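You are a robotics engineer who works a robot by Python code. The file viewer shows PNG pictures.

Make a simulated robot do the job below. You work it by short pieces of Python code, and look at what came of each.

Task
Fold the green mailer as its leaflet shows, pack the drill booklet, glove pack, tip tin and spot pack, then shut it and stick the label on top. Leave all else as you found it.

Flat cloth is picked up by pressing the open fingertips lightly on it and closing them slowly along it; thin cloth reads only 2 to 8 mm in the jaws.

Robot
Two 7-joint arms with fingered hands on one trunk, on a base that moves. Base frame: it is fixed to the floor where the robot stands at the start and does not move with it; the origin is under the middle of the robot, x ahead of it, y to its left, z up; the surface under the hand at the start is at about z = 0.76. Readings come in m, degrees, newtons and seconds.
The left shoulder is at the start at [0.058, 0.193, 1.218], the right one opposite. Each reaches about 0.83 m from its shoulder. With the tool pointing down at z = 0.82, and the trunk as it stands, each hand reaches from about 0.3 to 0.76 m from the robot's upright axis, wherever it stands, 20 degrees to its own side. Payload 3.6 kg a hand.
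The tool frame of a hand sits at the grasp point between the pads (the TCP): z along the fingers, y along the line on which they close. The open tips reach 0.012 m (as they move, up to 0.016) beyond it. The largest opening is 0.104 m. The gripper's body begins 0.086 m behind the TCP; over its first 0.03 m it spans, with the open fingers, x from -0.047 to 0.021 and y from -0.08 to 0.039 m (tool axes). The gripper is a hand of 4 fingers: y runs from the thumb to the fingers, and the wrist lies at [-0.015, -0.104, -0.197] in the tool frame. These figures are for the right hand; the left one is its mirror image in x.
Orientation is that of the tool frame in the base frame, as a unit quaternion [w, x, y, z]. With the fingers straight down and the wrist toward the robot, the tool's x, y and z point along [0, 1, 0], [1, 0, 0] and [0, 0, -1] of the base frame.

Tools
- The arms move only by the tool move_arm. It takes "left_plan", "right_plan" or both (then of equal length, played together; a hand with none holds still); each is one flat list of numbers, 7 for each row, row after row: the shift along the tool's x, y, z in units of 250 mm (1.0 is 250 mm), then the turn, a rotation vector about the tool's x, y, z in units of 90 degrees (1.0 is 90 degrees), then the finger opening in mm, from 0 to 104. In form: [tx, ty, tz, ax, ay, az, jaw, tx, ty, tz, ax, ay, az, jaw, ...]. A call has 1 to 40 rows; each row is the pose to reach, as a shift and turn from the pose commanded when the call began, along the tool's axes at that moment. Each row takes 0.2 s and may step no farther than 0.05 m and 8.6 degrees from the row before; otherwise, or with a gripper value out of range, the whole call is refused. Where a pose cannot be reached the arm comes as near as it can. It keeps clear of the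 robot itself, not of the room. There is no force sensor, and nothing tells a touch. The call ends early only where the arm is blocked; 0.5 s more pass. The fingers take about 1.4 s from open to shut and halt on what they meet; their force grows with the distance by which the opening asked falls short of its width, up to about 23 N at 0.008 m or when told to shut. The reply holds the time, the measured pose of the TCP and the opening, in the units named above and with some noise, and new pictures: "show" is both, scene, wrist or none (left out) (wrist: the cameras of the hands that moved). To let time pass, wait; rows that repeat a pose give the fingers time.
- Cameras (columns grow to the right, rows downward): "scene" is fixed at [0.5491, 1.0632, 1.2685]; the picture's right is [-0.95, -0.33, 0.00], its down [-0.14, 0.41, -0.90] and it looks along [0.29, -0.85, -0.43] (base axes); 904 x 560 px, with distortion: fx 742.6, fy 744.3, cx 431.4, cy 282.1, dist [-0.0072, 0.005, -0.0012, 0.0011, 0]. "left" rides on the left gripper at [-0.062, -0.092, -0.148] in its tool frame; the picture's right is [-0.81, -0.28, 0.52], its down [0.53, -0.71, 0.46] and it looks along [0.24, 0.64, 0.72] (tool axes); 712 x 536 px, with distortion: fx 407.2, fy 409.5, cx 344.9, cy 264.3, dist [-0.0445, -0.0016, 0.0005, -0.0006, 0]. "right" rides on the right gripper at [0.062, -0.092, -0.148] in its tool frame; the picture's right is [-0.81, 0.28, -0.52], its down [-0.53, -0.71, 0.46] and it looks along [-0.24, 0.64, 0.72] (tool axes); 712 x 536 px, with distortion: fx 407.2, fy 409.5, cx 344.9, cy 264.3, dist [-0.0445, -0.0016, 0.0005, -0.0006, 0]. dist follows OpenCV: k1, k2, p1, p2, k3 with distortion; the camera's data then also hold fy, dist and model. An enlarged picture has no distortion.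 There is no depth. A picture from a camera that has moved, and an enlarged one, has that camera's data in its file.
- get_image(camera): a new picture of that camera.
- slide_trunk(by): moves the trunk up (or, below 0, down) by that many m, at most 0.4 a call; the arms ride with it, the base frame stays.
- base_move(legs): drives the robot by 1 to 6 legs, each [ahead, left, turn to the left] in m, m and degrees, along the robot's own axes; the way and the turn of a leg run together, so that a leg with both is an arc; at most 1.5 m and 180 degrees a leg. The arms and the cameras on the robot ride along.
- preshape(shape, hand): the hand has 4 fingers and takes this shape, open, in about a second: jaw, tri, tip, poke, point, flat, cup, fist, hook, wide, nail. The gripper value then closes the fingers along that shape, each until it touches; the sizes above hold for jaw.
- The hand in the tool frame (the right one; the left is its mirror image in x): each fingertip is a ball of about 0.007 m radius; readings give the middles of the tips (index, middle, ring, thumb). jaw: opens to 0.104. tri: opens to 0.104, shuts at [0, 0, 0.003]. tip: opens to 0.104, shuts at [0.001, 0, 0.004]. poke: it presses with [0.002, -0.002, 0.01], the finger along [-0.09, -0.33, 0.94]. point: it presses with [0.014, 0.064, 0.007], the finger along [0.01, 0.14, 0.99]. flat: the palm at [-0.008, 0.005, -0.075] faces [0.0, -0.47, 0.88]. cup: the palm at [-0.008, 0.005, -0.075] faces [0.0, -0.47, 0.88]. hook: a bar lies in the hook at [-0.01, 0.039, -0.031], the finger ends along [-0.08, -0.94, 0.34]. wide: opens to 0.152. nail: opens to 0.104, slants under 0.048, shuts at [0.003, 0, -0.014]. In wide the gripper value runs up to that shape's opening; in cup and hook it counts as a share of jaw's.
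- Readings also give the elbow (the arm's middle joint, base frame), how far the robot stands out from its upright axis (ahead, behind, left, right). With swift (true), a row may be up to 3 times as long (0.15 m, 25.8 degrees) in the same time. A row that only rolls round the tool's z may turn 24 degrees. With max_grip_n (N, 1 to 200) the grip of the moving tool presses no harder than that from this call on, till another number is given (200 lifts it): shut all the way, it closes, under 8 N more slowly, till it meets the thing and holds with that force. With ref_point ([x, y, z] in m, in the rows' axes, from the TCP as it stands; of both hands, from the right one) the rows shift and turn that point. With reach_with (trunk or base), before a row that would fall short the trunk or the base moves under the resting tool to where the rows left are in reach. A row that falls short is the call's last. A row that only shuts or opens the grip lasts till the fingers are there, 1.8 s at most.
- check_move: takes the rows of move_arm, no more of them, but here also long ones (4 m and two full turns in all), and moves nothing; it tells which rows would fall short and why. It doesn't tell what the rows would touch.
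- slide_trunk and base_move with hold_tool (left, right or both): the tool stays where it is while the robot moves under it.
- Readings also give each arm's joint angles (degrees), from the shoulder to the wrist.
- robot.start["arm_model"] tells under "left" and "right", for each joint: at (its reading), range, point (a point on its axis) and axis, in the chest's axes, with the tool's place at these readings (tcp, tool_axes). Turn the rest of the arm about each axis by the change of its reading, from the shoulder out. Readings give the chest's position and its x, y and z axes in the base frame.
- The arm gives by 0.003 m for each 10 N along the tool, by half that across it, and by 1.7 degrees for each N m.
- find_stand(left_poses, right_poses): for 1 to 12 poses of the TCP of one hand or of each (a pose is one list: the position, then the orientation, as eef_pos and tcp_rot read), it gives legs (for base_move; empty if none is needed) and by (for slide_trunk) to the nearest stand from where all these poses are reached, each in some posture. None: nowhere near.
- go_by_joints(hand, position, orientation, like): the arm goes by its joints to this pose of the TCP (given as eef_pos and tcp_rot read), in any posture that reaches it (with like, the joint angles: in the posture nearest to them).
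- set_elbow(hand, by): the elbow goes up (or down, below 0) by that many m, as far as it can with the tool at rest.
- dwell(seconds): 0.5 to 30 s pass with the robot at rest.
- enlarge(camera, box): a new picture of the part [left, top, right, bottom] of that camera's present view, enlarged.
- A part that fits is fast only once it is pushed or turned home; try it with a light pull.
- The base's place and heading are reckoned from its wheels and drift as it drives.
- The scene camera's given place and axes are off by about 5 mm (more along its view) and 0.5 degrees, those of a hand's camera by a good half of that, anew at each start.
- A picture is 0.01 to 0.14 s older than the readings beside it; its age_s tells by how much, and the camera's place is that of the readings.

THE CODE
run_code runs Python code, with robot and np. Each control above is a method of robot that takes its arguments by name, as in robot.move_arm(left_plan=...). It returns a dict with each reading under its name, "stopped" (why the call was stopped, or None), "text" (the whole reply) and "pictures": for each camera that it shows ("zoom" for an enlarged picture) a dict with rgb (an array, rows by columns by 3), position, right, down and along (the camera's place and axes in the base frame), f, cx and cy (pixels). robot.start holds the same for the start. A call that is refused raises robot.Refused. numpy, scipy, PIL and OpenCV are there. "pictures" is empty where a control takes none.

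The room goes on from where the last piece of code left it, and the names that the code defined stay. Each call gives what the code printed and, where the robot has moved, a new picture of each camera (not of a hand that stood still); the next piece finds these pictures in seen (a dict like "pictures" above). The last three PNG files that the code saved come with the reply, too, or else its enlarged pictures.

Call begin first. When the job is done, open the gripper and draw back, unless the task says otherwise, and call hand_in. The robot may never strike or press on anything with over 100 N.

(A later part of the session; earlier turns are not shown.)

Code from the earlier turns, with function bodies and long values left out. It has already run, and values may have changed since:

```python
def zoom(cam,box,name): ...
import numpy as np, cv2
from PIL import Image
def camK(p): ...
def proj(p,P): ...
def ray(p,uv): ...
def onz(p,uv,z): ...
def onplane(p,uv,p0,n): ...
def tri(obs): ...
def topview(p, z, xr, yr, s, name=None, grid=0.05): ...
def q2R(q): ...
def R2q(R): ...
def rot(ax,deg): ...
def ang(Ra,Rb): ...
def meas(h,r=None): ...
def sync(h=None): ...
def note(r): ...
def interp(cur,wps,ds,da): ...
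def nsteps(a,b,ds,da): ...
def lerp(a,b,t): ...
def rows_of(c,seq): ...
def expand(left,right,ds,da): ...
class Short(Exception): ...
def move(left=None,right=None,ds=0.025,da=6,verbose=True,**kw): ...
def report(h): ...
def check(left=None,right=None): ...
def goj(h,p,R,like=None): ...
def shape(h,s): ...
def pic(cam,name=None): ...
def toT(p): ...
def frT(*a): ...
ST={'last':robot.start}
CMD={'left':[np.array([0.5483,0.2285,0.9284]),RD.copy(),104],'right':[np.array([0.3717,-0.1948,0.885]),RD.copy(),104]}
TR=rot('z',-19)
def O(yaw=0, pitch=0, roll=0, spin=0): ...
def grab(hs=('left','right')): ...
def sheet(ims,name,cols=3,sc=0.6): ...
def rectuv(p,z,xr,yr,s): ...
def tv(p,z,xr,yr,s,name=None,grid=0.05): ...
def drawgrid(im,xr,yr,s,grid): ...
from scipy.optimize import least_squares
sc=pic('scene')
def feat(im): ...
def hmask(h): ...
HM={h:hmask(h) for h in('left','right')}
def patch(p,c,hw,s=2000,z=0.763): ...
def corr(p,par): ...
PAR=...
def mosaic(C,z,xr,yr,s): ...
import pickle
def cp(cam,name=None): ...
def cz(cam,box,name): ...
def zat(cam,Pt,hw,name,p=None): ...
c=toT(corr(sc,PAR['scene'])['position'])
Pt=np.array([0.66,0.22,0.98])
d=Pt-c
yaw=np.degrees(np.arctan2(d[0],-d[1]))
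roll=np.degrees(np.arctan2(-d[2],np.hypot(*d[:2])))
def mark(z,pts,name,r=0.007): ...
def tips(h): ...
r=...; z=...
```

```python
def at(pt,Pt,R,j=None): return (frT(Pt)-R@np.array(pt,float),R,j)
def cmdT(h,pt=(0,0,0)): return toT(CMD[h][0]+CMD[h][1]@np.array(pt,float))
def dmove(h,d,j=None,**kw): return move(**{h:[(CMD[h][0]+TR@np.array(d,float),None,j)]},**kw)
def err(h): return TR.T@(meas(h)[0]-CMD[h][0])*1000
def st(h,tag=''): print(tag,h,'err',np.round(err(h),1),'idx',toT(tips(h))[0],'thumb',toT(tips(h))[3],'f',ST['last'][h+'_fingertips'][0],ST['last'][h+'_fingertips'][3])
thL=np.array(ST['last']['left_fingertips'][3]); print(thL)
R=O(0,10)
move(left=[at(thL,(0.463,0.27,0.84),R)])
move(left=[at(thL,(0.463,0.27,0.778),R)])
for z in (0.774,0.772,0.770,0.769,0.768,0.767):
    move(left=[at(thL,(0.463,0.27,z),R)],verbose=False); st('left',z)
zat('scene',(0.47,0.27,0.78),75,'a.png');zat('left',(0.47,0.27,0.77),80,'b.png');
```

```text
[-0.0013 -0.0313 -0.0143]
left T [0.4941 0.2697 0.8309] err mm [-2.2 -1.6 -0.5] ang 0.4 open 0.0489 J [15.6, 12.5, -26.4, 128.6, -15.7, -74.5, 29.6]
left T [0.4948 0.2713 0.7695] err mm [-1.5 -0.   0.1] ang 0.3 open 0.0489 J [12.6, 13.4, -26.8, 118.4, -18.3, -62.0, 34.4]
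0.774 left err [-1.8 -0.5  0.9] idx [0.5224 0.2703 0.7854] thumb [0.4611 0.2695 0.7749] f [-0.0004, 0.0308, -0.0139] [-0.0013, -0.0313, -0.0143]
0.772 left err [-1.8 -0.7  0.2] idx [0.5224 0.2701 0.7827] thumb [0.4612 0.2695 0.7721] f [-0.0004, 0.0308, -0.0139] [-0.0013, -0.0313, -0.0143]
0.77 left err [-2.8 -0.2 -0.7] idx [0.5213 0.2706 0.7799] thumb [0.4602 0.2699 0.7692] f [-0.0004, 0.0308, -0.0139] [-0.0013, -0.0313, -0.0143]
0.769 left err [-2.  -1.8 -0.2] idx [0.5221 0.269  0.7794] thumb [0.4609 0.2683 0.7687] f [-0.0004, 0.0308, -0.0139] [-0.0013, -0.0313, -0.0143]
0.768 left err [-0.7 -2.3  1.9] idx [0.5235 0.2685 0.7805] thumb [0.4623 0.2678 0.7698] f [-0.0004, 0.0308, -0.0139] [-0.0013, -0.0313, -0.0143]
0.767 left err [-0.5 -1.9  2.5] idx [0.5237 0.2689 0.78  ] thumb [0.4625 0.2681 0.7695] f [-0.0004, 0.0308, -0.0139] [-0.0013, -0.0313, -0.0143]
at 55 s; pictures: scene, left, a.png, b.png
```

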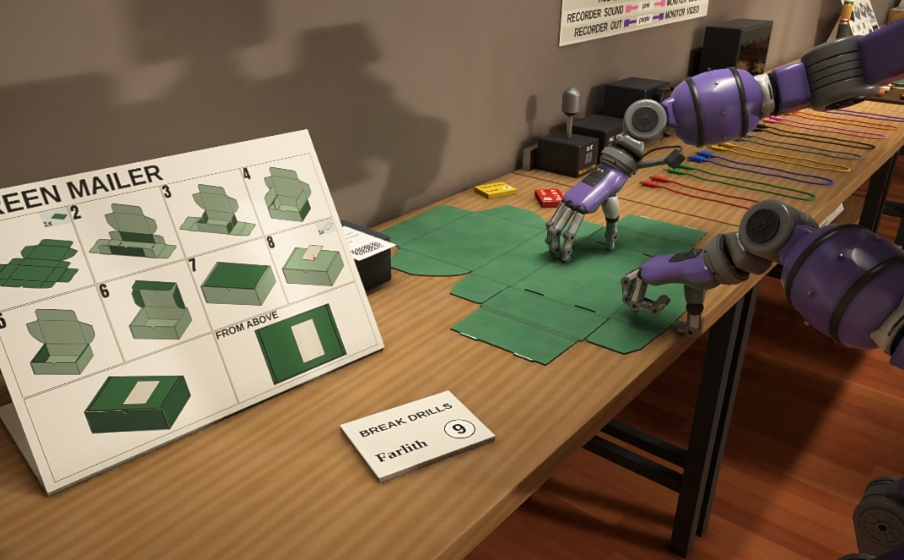

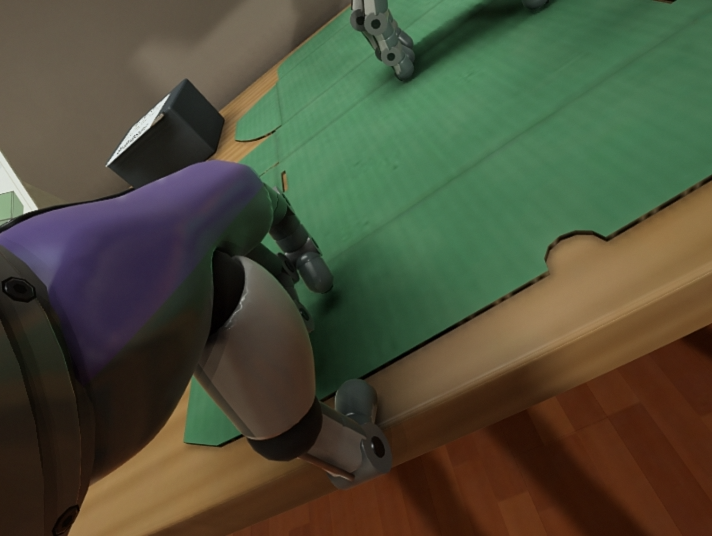

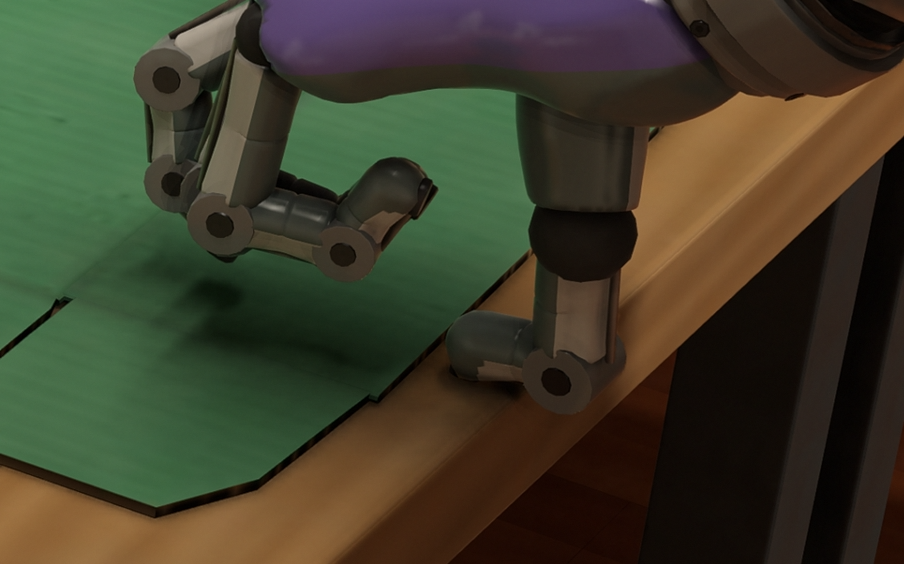

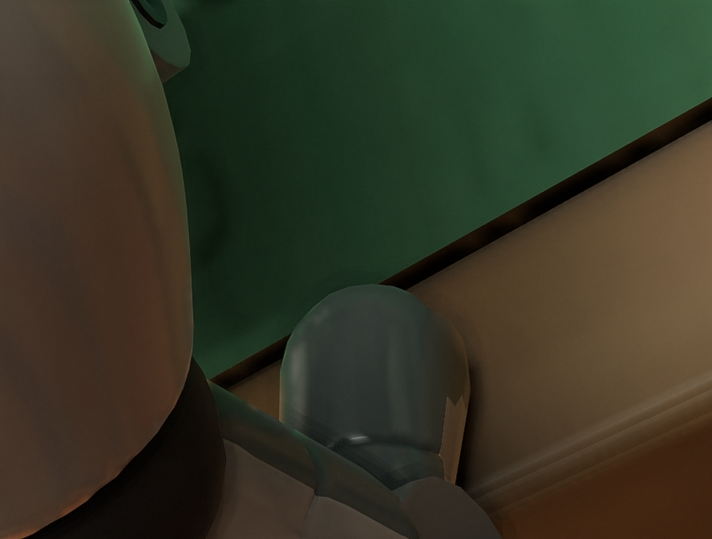

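```python
for x in (0.466,0.468,0.470,0.472,0.474):
    move(left=[at(thL,(x,0.27,0.768),R)],verbose=False); st('left',x); print(np.round(err('right'),1))
zat('scene',(0.47,0.27,0.78),75,'a.png');zat('left',(0.47,0.26,0.77),80,'b.png');
```

```text
0.466 left err [-2.  -1.4 -0.5] idx [0.5252 0.2695 0.778 ] thumb [0.4633 0.2692 0.7677] f [-0.0004, 0.0308, -0.0139] [-0.0007, -0.032, -0.0146]
[1.9 1.1 3.4]
0.468 left err [-2.7 -1.1 -0.9] idx [0.5265 0.2697 0.7776] thumb [0.4645 0.2694 0.7672] f [-0.0004, 0.0308, -0.0139] [-0.0007, -0.032, -0.0146]
[1.9 1.1 3.4]
0.47 left err [-2.2 -1.3  1.7] idx [0.5289 0.2696 0.7802] thumb [0.467  0.2693 0.7698] f [-0.0004, 0.0308, -0.0139] [-0.0007, -0.032, -0.0146]
[1.9 1.1 3.4]
0.472 left err [-4.1 -1.3  1.6] idx [0.5291 0.2695 0.78  ] thumb [0.4672 0.2693 0.7699] f [-0.0004, 0.0308, -0.0139] [-0.0007, -0.032, -0.0146]
[1.7 1.  3.5]
0.474 left err [-2.9 -1.  -1. ] idx [0.5323 0.2698 0.7774] thumb [0.4703 0.2697 0.7673] f [-0.0004, 0.0308, -0.0139] [-0.0007, -0.032, -0.0146]
[2.  1.  3.7]
at 59 s; pictures: scene, left, a.png, b.png
```

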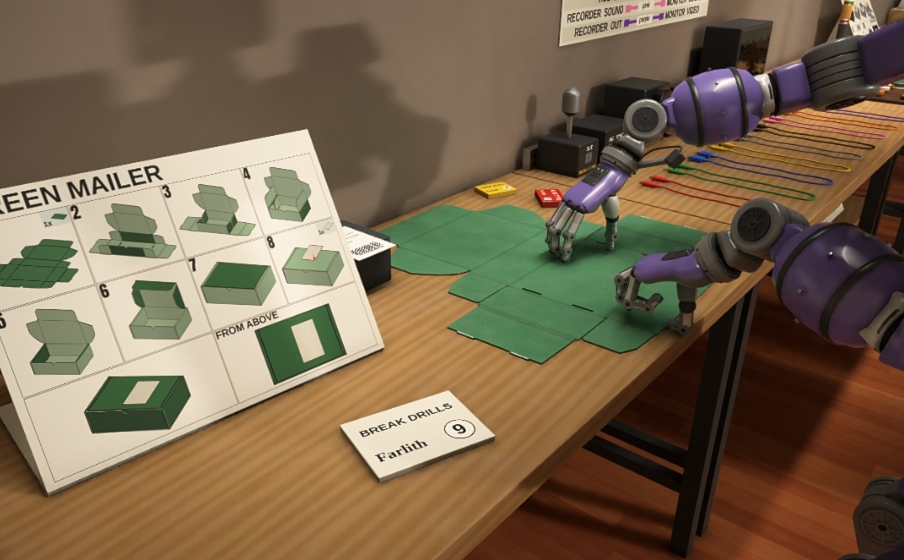

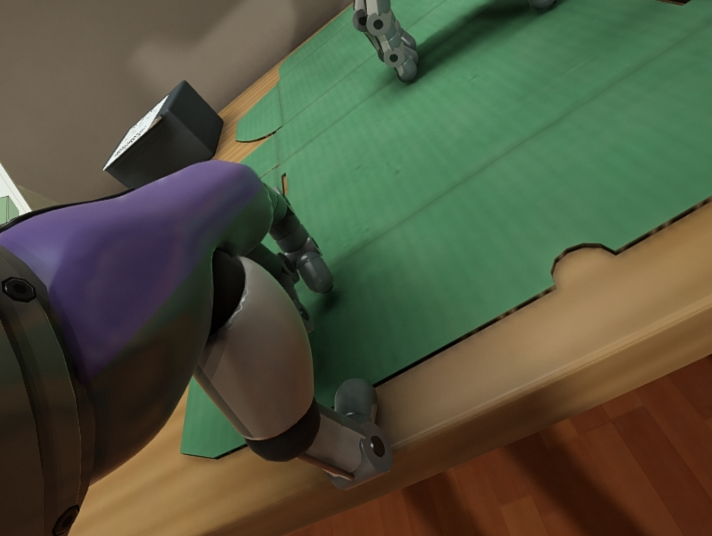

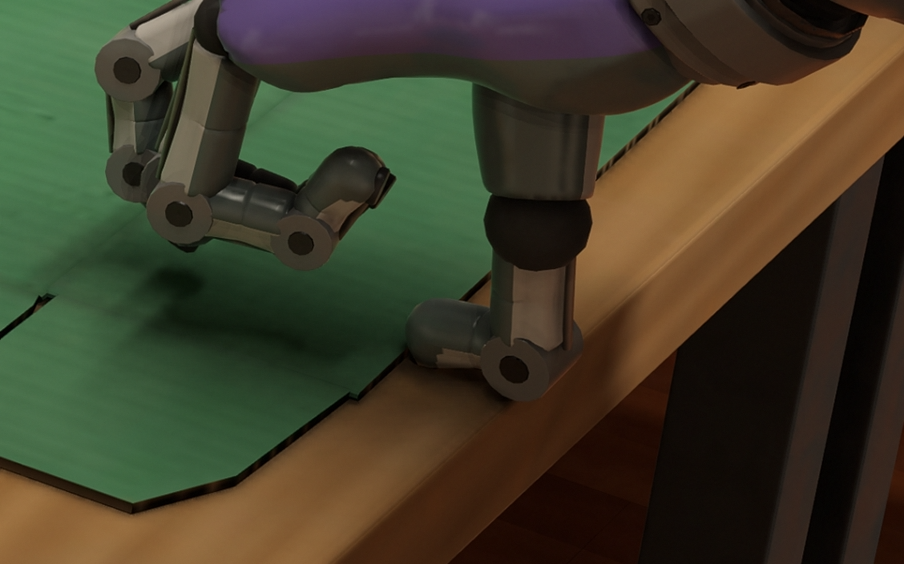

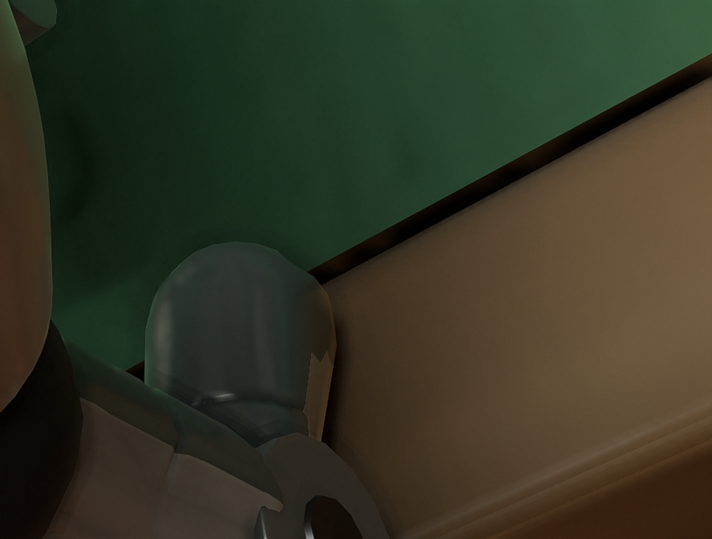

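```python
move(left=[at(thL,(0.475,0.27,0.771),R),at(thL,(0.4755,0.27,0.775),R),at(thL,(0.476,0.27,0.779),R)],verbose=False); st('left')
zat('scene',(0.47,0.27,0.78),75,'a.png');zat('left',(0.47,0.26,0.77),80,'b.png');
```

```text
left err [-0.6 -1.  -0.2] idx [0.5366 0.2699 0.7893] thumb [0.4746 0.2697 0.7789] f [-0.0004, 0.0308, -0.0139] [-0.0007, -0.032, -0.0146]
at 60 s; pictures: scene, left, a.png, b.png
```

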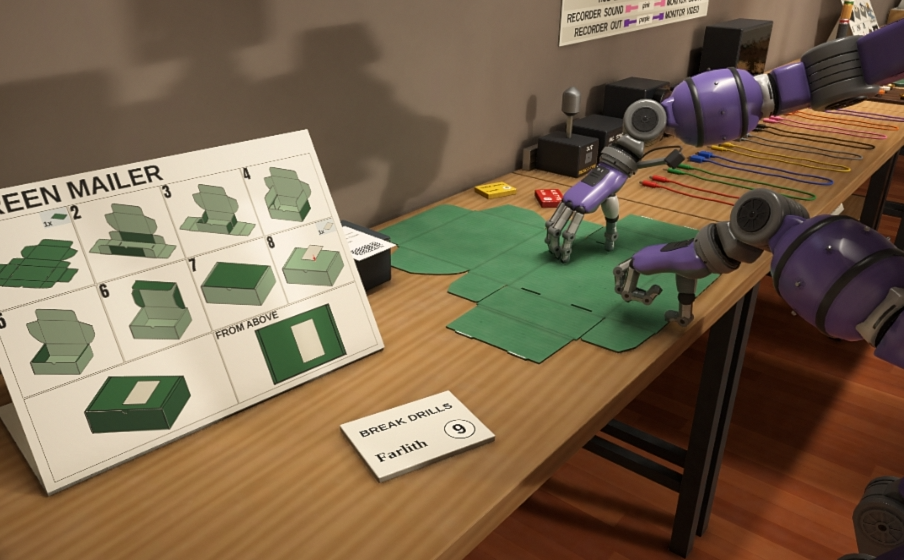

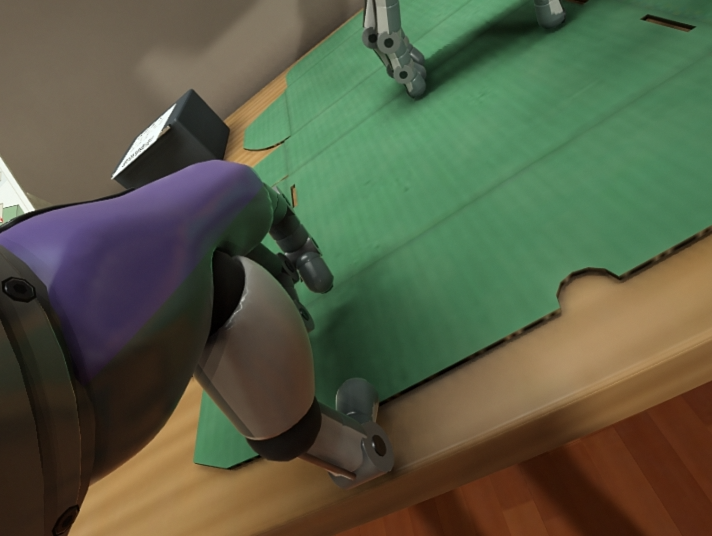

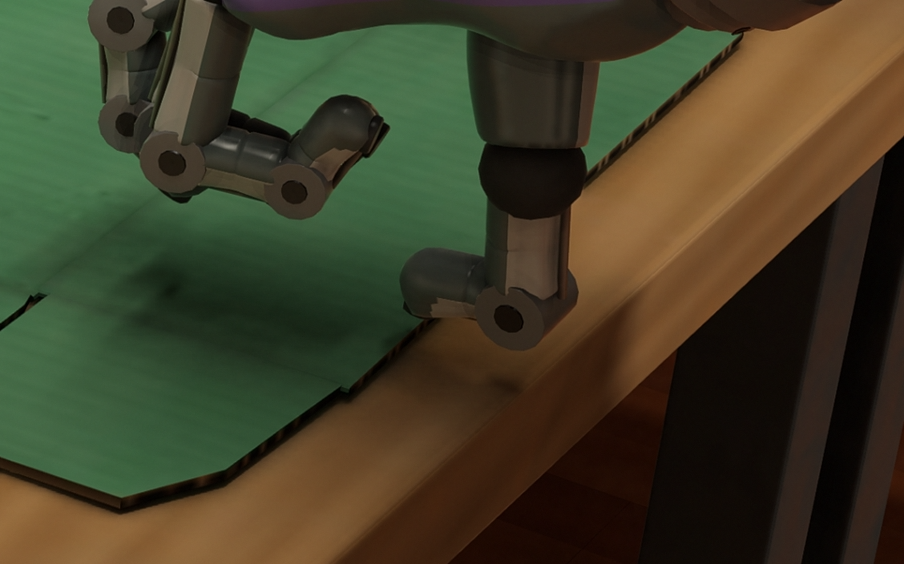

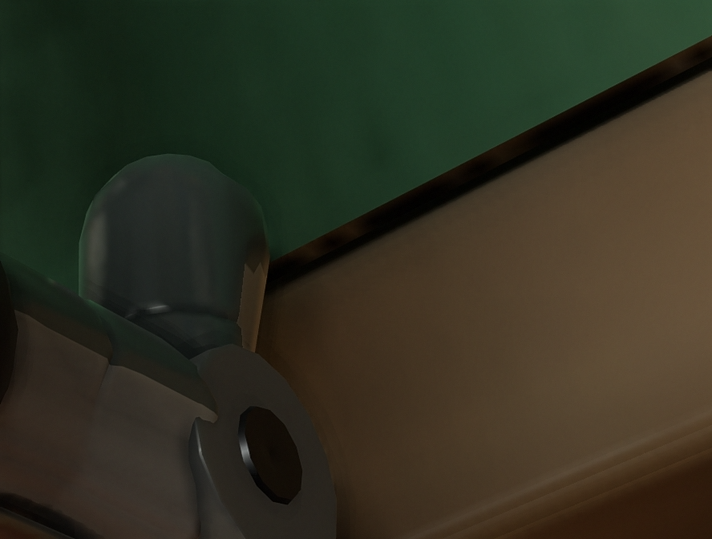

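```python
move(left=[at(thL,(0.464,0.27,0.779),R),at(thL,(0.464,0.27,0.769),R)],verbose=False); st('left')
zat('left',(0.48,0.25,0.77),80,'c.png');
for x in (0.470,0.473,0.476):
    move(left=[at(thL,(x,0.27,0.768),R)],verbose=False); st('left',x); print(np.round(err('right'),1))
zat('scene',(0.47,0.27,0.78),75,'a.png');zat('left',(0.47,0.26,0.77),80,'b.png');
```

```text
left err [-2.8 -2.9 -0.1] idx [0.5224 0.268  0.7794] thumb [0.4605 0.2677 0.769 ] f [-0.0004, 0.0308, -0.0139] [-0.0007, -0.032, -0.0146]
0.47 left err [-1.9 -1.2  0.6] idx [0.5293 0.2697 0.779 ] thumb [0.4673 0.2694 0.7688] f [-0.0004, 0.0308, -0.0139] [-0.0007, -0.032, -0.0146]
[2.7 0.8 2.8]
0.473 left err [-0.9 -1.5  1.4] idx [0.5332 0.2694 0.7799] thumb [0.4713 0.2691 0.7695] f [-0.0004, 0.0308, -0.0139] [-0.0007, -0.032, -0.0146]
[2.5 0.8 3. ]
0.476 left err [-2.1 -1.3  1.2] idx [0.5351 0.2696 0.7796] thumb [0.4732 0.2693 0.7694] f [-0.0004, 0.0308, -0.0139] [-0.0007, -0.032, -0.0146]
[2.2 0.7 3. ]
at 62 s; pictures: scene, left, c.png, a.png, b.png
```

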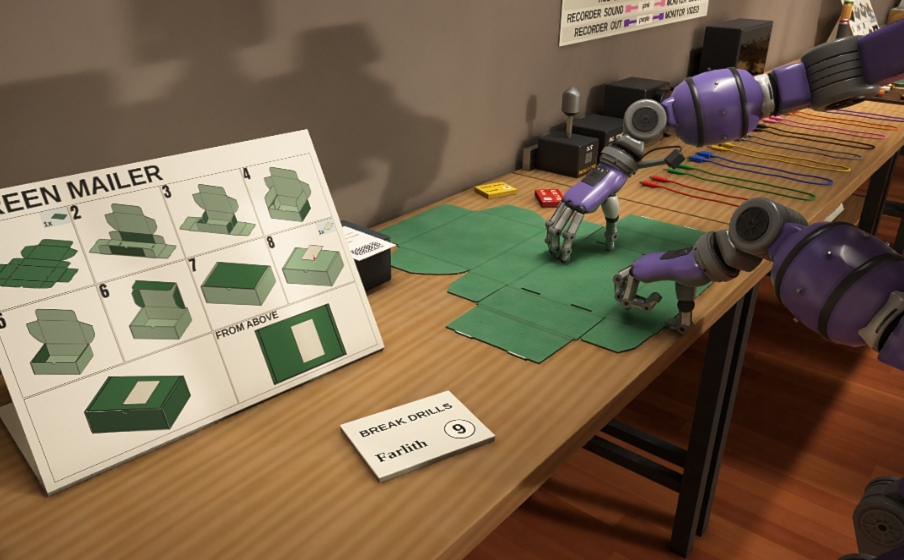

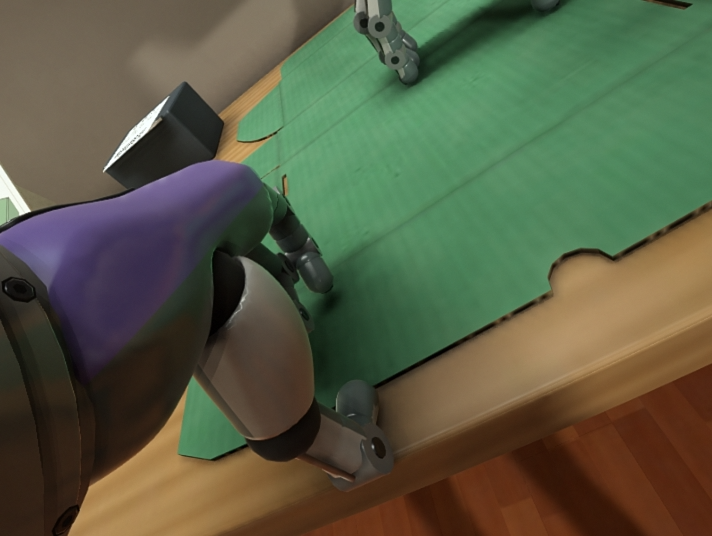

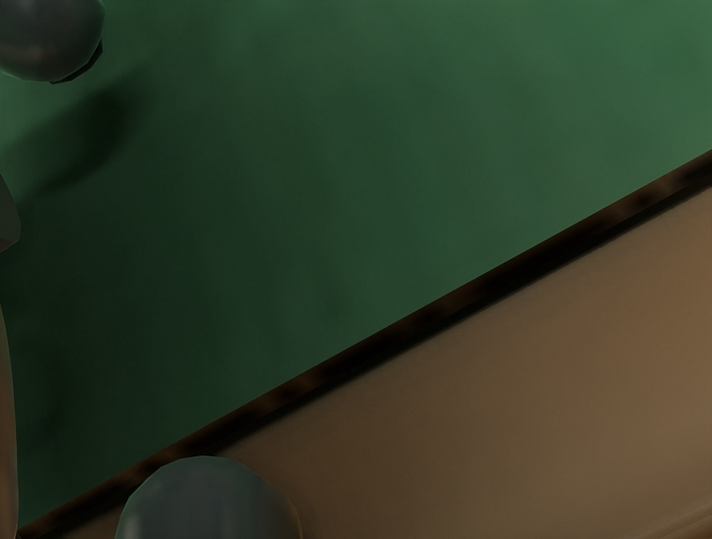

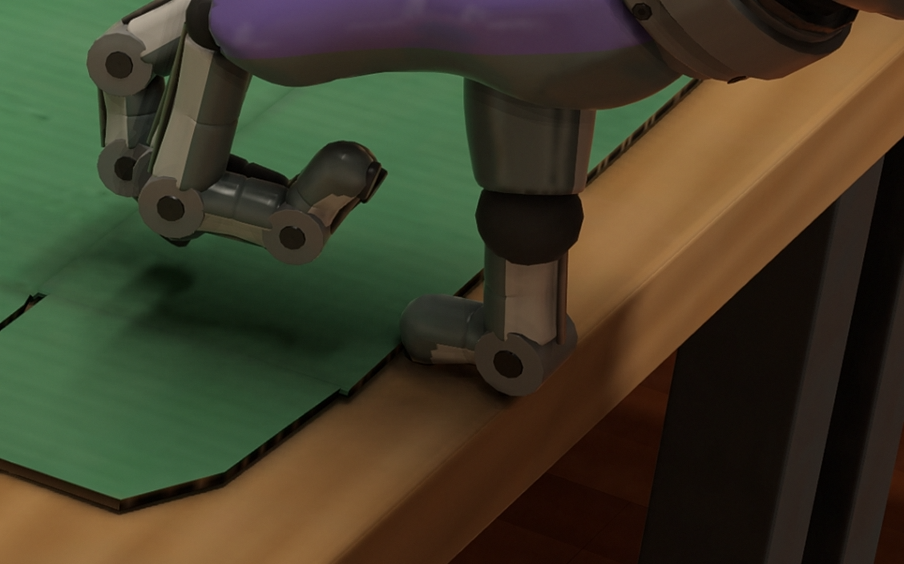

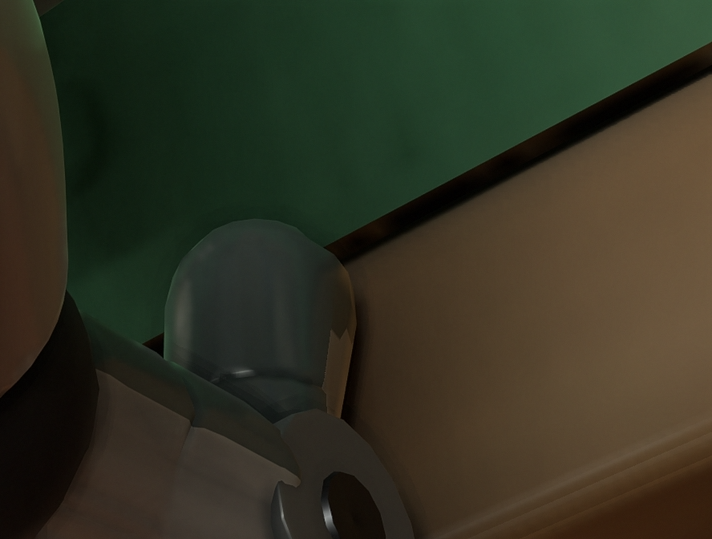

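```python
move(left=[at(thL,(0.478,0.27,0.768),R)],verbose=False); st('left')
for x,z in ((0.479,0.772),(0.480,0.777),(0.481,0.782)):
    move(left=[at(thL,(x,0.27,z),R)],verbose=False); st('left',x); print(np.round(err('right'),1))
zat('scene',(0.47,0.27,0.78),75,'a.png');zat('left',(0.47,0.26,0.78),80,'b.png');
```

```text
left err [-1.7 -1.1  0.3] idx [0.5375 0.2697 0.7787] thumb [0.4741 0.2695 0.7675] f [-0.0004, 0.0308, -0.0139] [-0.0007, -0.0336, -0.0139]
0.479 left err [-2.  -0.3 -0.5] idx [0.5382 0.2705 0.7819] thumb [0.477  0.2702 0.771 ] f [-0.0004, 0.0308, -0.0139] [-0.0008, -0.0314, -0.0138]
[2.2 0.6 2.8]
0.48 left err [-2.2 -1.5  0.7] idx [0.539  0.2694 0.7882] thumb [0.4781 0.2692 0.7782] f [-0.0004, 0.0308, -0.0139] [-0.0006, -0.0309, -0.0148]
[2.3 0.9 3. ]
0.481 left err [-2.  -1.2  0.4] idx [0.5401 0.2696 0.793 ] thumb [0.4783 0.2689 0.7816] f [-0.0004, 0.0308, -0.0139] [-0.0012, -0.032, -0.0137]
[2.1 1.  2.8]
at 65 s; pictures: scene, left, a.png, b.png
```

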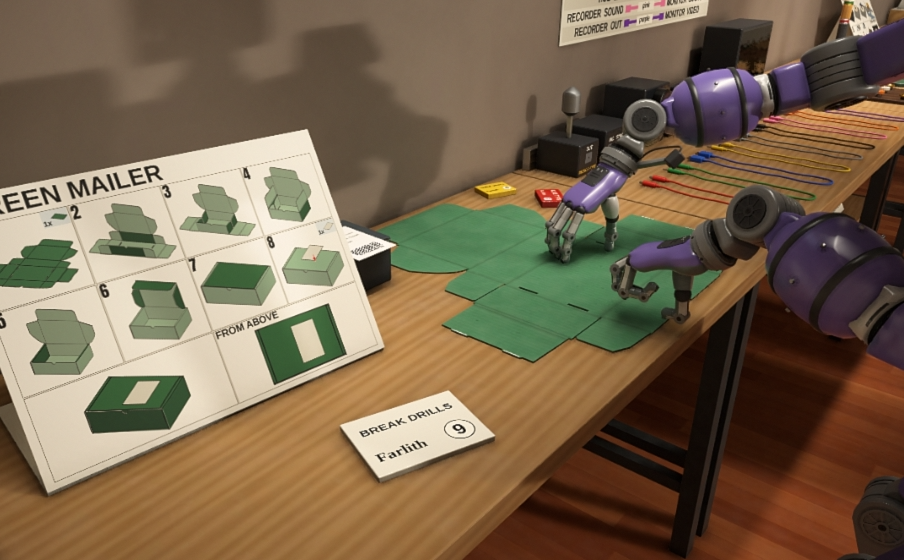

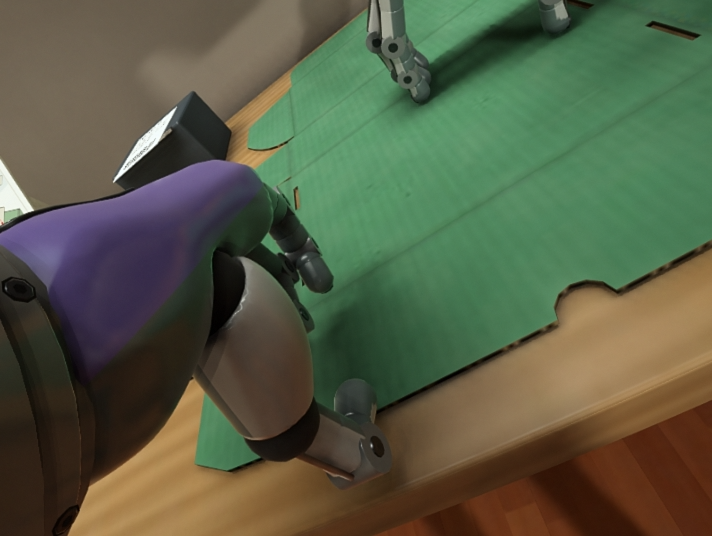

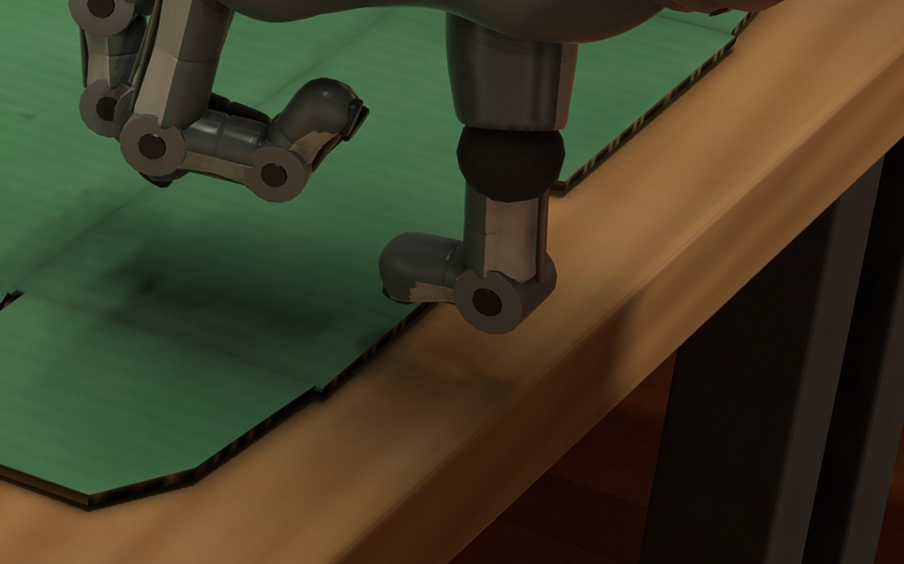

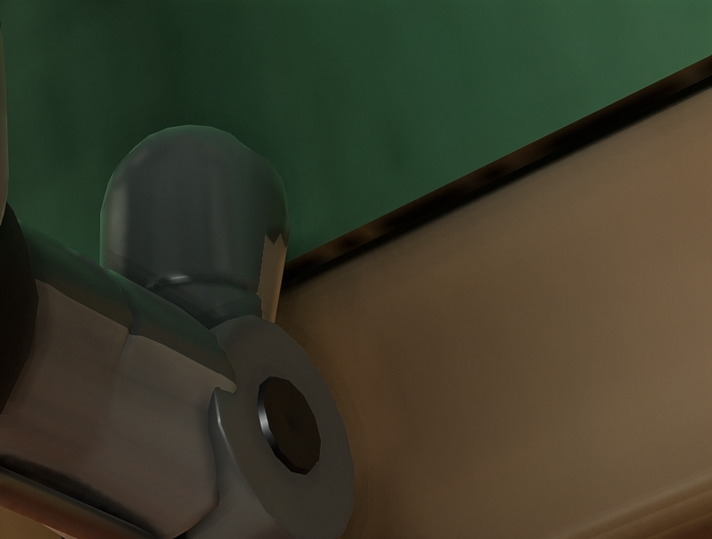

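```python
lib4=r'''
A_=0.082;B_=0.1262;H_=0.078;E_=0.1237;LW=0.1153;LL=0.3206;ZB=0.7623
def _m(P,sx=1,sy=1): return [(x*sx,y*sy) for x,y in P]
EAR=[(0.085,E_),(0.085,0.197),(0.088,0.200),(0.141,0.200),(0.153,0.175),(0.157,E_)]
WING=[(0.162,LW),(0.166,0.129),(0.174,0.143),(0.185,0.154),(0.205,0.169),(0.231,0.184),(0.291,0.184),(0.314,LW)]
PAN={'base':(None,None,None,[(-A_,-B_),(-A_,B_),(A_,B_),(A_,-B_)]),
 'F':('base',(-A_,0),(0,1),[(-A_,-E_),(-A_,E_),(-0.160,E_),(-0.160,0.011),(-0.152,0.007),(-0.150,0),(-0.152,-0.007),(-0.160,-0.011),(-0.160,-E_)]),
 'B':('base',(A_,0),(0,-1),[(A_,-E_),(A_,E_),(0.160,E_),(0.160,-E_)]),
 'lid':('B',(0.160,0),(0,-1),[(0.160,-LW),(0.160,LW),(LL,LW),(LL,-LW)]),
 'tuck':('lid',(LL,0),(0,-1),[(LL,0.110),(0.372,0.110),(0.387,0.104),(0.394,0.089),(0.394,-0.089),(0.387,-0.104),(0.372,-0.110),(LL,-0.110)])}
for s,n in ((1,'L'),(-1,'R')):
    PAN['eF'+n]=('F',(0,s*E_),(s,0),_m(EAR,-1,s)); PAN['eB'+n]=('B',(0,s*E_),(s,0),_m(EAR,1,s))
    PAN['w'+n]=('lid',(0,s*LW),(s,0),_m(WING,1,s))
    PAN['s'+n]=('base',(0,s*B_),(s,0),_m([(-0.083,B_),(-0.083,0.2045),(0.083,0.2045),(0.083,B_)],1,s))
    PAN['t'+n]=('s'+n,(0,s*0.2045),(s,0),_m([(-0.079,0.2045),(-0.079,0.21),(0.079,0.21),(0.079,0.2045)],1,s))
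    PAN['i'+n]=('t'+n,(0,s*0.21),(s,0),_m([(-0.079,0.21),(-0.076,0.2865),(0.076,0.2865),(0.079,0.21)],1,s))
M={k:0. for k in PAN if k!='base'}; M.update(x=0.6325,y=0.1745,yaw=-0.4)
def xf(k,m):
    par,h,ax,_=PAN[k]
    if par is None: return rot('z',m['yaw'])@rot('y',m.get('pitch',0))@rot('x',m.get('roll',0)),np.array([m['x'],m['y'],ZB+m.get('dz',0)])
    R,t=xf(par,m); r=rot([ax[0],ax[1],0],m[k]); h=np.array([h[0],h[1],0.])
    return R@r,t+R@(h-r@h)
def PT(k,P,m=None):
    m=m or M; R,t=xf(k,m); P=np.array(P,float)
    if P.shape[-1]==2: P=np.concatenate([P,np.zeros(P.shape[:-1]+(1,))],-1)
    return P@R.T+t
def BT(*P): return PT('base',P[0] if len(P)==1 else P)
def over(p,name=None,m=None,only=None,sc=1):
    im=np.ascontiguousarray(p['rgb']).copy()
    if sc!=1: im=cv2.resize(im,None,fx=sc,fy=sc,interpolation=cv2.INTER_CUBIC)
    for k in (only or PAN):
        P=np.array(PAN[k][3]); Q=np.concatenate([np.linspace(P[i],P[(i+1)%len(P)],12) for i in range(len(P))])
        u=(proj(p,frT(PT(k,Q,m)))+0.5)*sc-0.5
        for a,b in zip(u[:-1],u[1:]):
            if abs(a).max()<3000 and abs(b).max()<3000: cv2.line(im,tuple(int(v*16) for v in a),tuple(int(v*16) for v in b),(255,60,60),1,cv2.LINE_AA,4)
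    if name: Image.fromarray(im).save(name)
    return im
def fitpts(obs,keys,apply=True):
    # obs: (picture,panel,(X,Y),(u,v))
    scl=np.array([0.001 if k in('x','y','dz') else 1. for k in keys])
    def f(v):
        m=dict(M); m.update(zip(keys,v*scl))
        return np.r_[np.concatenate([(proj(p,frT(PT(k,P,m)))[0]-np.array(uv))/p['f']*np.linalg.norm(frT(PT(k,P,m))-p['position'])*1000 for p,k,P,uv in obs]),(v-v0)*0.003]
    v0=np.array([M.get(k,0) for k in keys])/scl
    s=least_squares(f,v0); o=dict(zip(keys,s.x*scl)); print({k:round(float(v),4) for k,v in o.items()},'res mm',np.round(s.fun[:2*len(obs)],1))
    if apply: M.update(o)
    return o
'''
exec(lib4); open('/workdir/lib4.py','w').write(lib4)
move(left=[(frT(0.50,0.30,0.86),O(0,10),None),(frT(0.48,0.36,0.93),O(10,0),None)],right=[(frT(0.675,0.12,0.85),None,None),(frT(0.52,-0.0,0.95),O(-5),None)])
P={h:cp(h) for h in('left','right','scene')}
def fitflat(pics,keys=('x','y','yaw'),pans=None):
    # match green mask edges
    D=[]
    for p in pics:
        f=cv2.GaussianBlur(feat(p['rgb']),(0,0),1.0); D.append((p,f))
    Q=[];N=[];K=[]
    for k,segs in (pans or OUT).items():
        Pp=np.array(PAN[k][3]); c=Pp.mean(0)
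        for i in segs:
            a,b=Pp[i],Pp[(i+1)%len(Pp)]; L=np.linalg.norm(b-a); n=np.array([(b-a)[1],-(b-a)[0]])/L
            if n@(a-c)<0:n=-n
            for t in np.arange(0.004,L-0.003,0.006): Q.append(a+(b-a)*t/L);N.append(n);K.append(k)
    for rng in (0.03,0.012,0.004):
        obs=[]; ss=np.arange(-rng,rng,0.0005)
        for p,f in D:
            for q,n,k in zip(Q,N,K):
                pts=np.c_[q+ss[:,None]*n,np.full(len(ss),0.0012)]; u=proj(p,frT(PT(k,pts))).astype(np.float32)
                if u.min()<1 or u[:,0].max()>f.shape[1]-2 or u[:,1].max()>f.shape[0]-2: continue
                if p['hand']!='scene' and HM[p['hand']][u[:,1].astype(int),u[:,0].astype(int)].any(): continue
                v=cv2.remap(f,u[None,:,0],u[None,:,1],cv2.INTER_LINEAR)[0]
                if v[0]<0.08 or v[-1]>0.0: continue
                i=np.argmax(v<(v[0]+v[-1])/2); obs.append((k,PT(k,pts[i]),q,n))
        scl=np.array([0.001 if k in('x','y') else 1. for k in keys])
        def g(v):
            m=dict(M); m.update(zip(keys,v*scl)); X={k:xf(k,m) for k in set(K)}
            return [(((w-X[k][1])@X[k][0])[:2]-q)@n*1000 for k,w,q,n in obs]
        s=least_squares(g,np.array([M[k] for k in keys])/scl,loss='soft_l1'); M.update(zip(keys,s.x*scl))
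    print('fit',len(obs),'rms',np.round(np.sqrt(np.mean(s.fun**2)),2),{k:round(float(M[k]),4) for k in keys})
OUT={'tuck':[0,3,6],'wL':[4,5,6],'wR':[4,5,6],'eBL':[2,3,4],'eBR':[2,3,4],'eFL':[2,3,4],'eFR':[2,3,4],'iL':[0,1,2],'iR':[0,1,2],'F':[2,7]}
fitflat([P['left'],P['right']])
over(P['left'],'a.png');over(P['right'],'b.png');over(P['scene'],'c.png');
```

```text
left T [0.4796 0.3574 0.9309] err mm [-0.4 -2.6  0.9] ang 0.1 open 0.0481 J [28.7, 15.3, -10.7, 142.5, 1.4, -110.1, 25.7]
right T [ 0.5203 -0.0008  0.9493] err mm [ 0.3 -0.8 -0.7] ang 0.7 open 0.0797 J [84.0, 59.9, -72.6, 135.3, 37.2, -85.5, 77.7]
fit 234 rms 0.96 {'x': 0.6382, 'y': 0.1747, 'yaw': -2.2964}
at 69 s; pictures: scene, right, left, a.png, b.png, c.png
```

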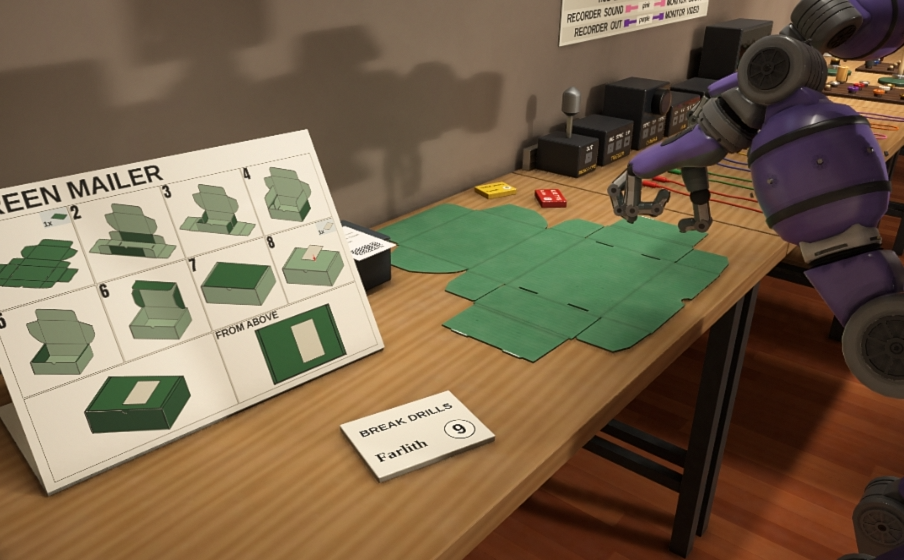

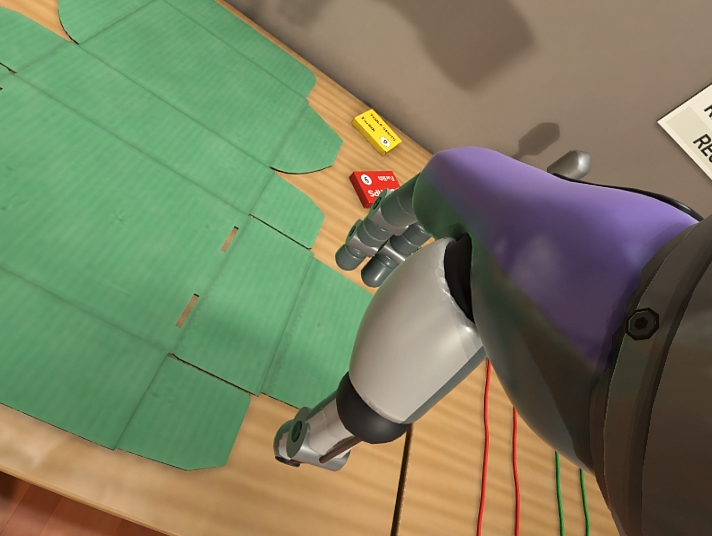

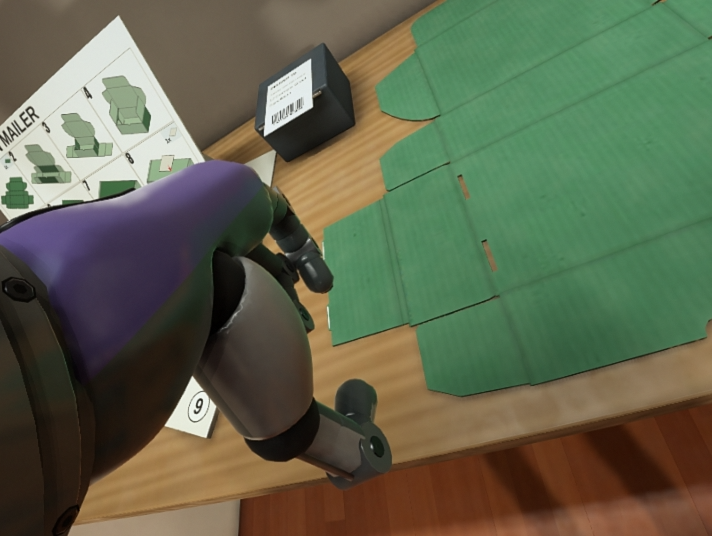

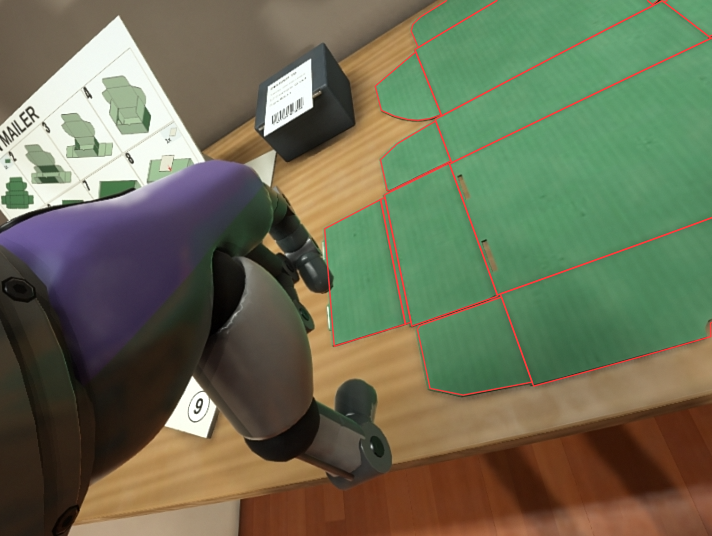

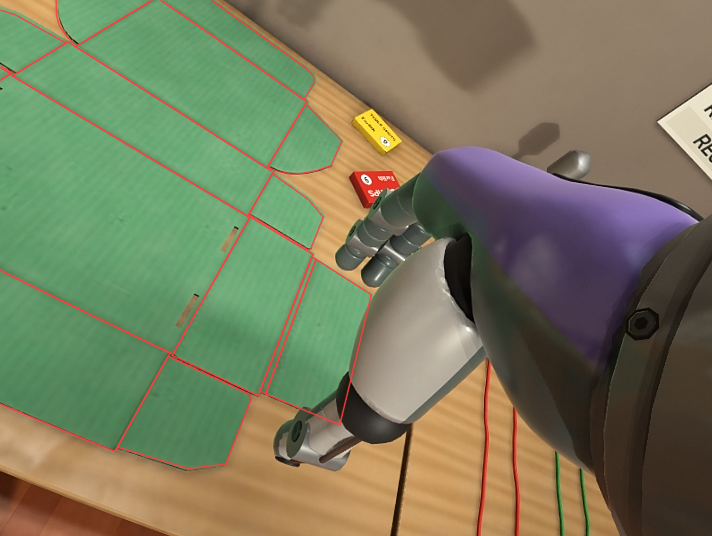

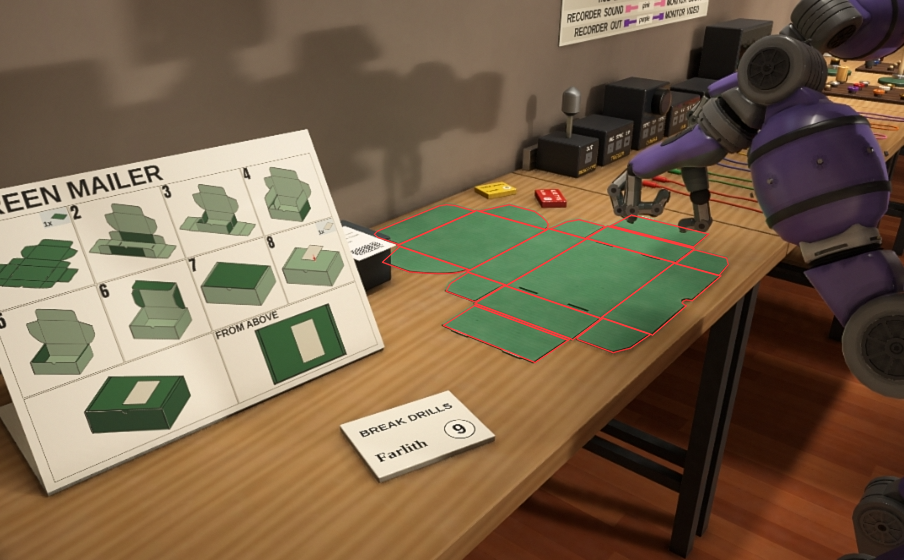

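```python
def OB(yaw=0,pitch=0,roll=0,spin=0): return O(yaw+M['yaw'],pitch,roll,spin)
def B3(X,Y,z): 
    p=BT(X,Y); return np.array([p[0],p[1],z])
move(right=[(frT(B3(0.045,0.0,0.85)),OB(70),80),(frT(B3(0.045,0.0,0.785)),OB(70),80)])
move(right=[(frT(B3(0.045,0.0,0.7695)),OB(70),80)],ds=0.005); print(toT(tips('right')))
R=OB(0,8); thL=np.array([-0.001,-0.0318,-0.014])
move(left=[at(thL,B3(-0.173,0.035,0.83),R),at(thL,B3(-0.173,0.035,0.778),R)])
move(left=[at(thL,B3(-0.173,0.035,0.768),R)],ds=0.005); st('left')
for X in (-0.168,-0.165,-0.163,-0.161):
    move(left=[at(thL,B3(X,0.035,0.768),R)],verbose=False); st('left',X); print(np.round(err('right'),1),B3(X,0.035,0))
zat('scene',(0.48,0.21,0.78),75,'a.png');over(zat('left',(0.48,0.19,0.77),80,'b.png'),'b.png');
```

```text
right T [0.6836 0.1733 0.7835] err mm [ 0.5  0.4 -1.5] ang 0.1 open 0.0797 J [84.0, 12.1, -76.6, 44.6, 93.5, -46.4, -50.0]
right T [0.6844 0.1739 0.7733] err mm [1.2 1.  3.8] ang 0.5 open 0.0786 J [83.0, 10.5, -75.4, 41.1, 94.3, -45.8, -53.4]
[[0.6971 0.2192 0.77  ]
 [0.7119 0.2122 0.7704]
 [0.7275 0.2078 0.7734]
 [0.6664 0.1294 0.7702]]
left T [0.4984 0.2158 0.7687] err mm [-1.8 -0.4  0.1] ang 0.2 open 0.0481 J [21.6, 12.9, -38.3, 113.9, -19.4, -69.2, 41.1]
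left T [0.4995 0.2149 0.7583] err mm [-0.6 -1.3 -0.3] ang 0.2 open 0.0481 J [21.3, 12.9, -38.2, 112.1, -19.9, -67.3, 41.8]
 left err [-0.6 -1.3 -0.3] idx [0.5281 0.2135 0.7763] thumb [0.4659 0.215  0.7675] f [-0.0004, 0.0308, -0.0139] [-0.0012, -0.032, -0.0137]
-0.168 left err [-0.4 -1.7  1.4] idx [0.5333 0.2128 0.778 ] thumb [0.4711 0.2144 0.7692] f [-0.0004, 0.0308, -0.0139] [-0.0012, -0.032, -0.0137]
[1.7 1.2 4.1] [0.4717 0.2164 0.    ]
-0.165 left err [-1.3 -2.7  0.5] idx [0.5354 0.2118 0.7771] thumb [0.4733 0.2133 0.7683] f [-0.0004, 0.0308, -0.0139] [-0.0012, -0.032, -0.0137]
[1.6 1.1 4.1] [0.4747 0.2163 0.    ]
-0.163 left err [-1.9 -0.2  1.3] idx [0.5368 0.2142 0.7779] thumb [0.4747 0.2157 0.7691] f [-0.0004, 0.0308, -0.0139] [-0.0012, -0.032, -0.0137]
[1.6 1.1 4.1] [0.4767 0.2162 0.    ]
-0.161 left err [-3.9 -1.2  0. ] idx [0.5368 0.2131 0.7765] thumb [0.4736 0.2149 0.7677] f [-0.0004, 0.0308, -0.0139] [-0.001, -0.0331, -0.0137]
[1.5 1.1 4.1] [0.4787 0.2161 0.    ]
at 79 s; pictures: scene, right, left, a.png, b.png
```

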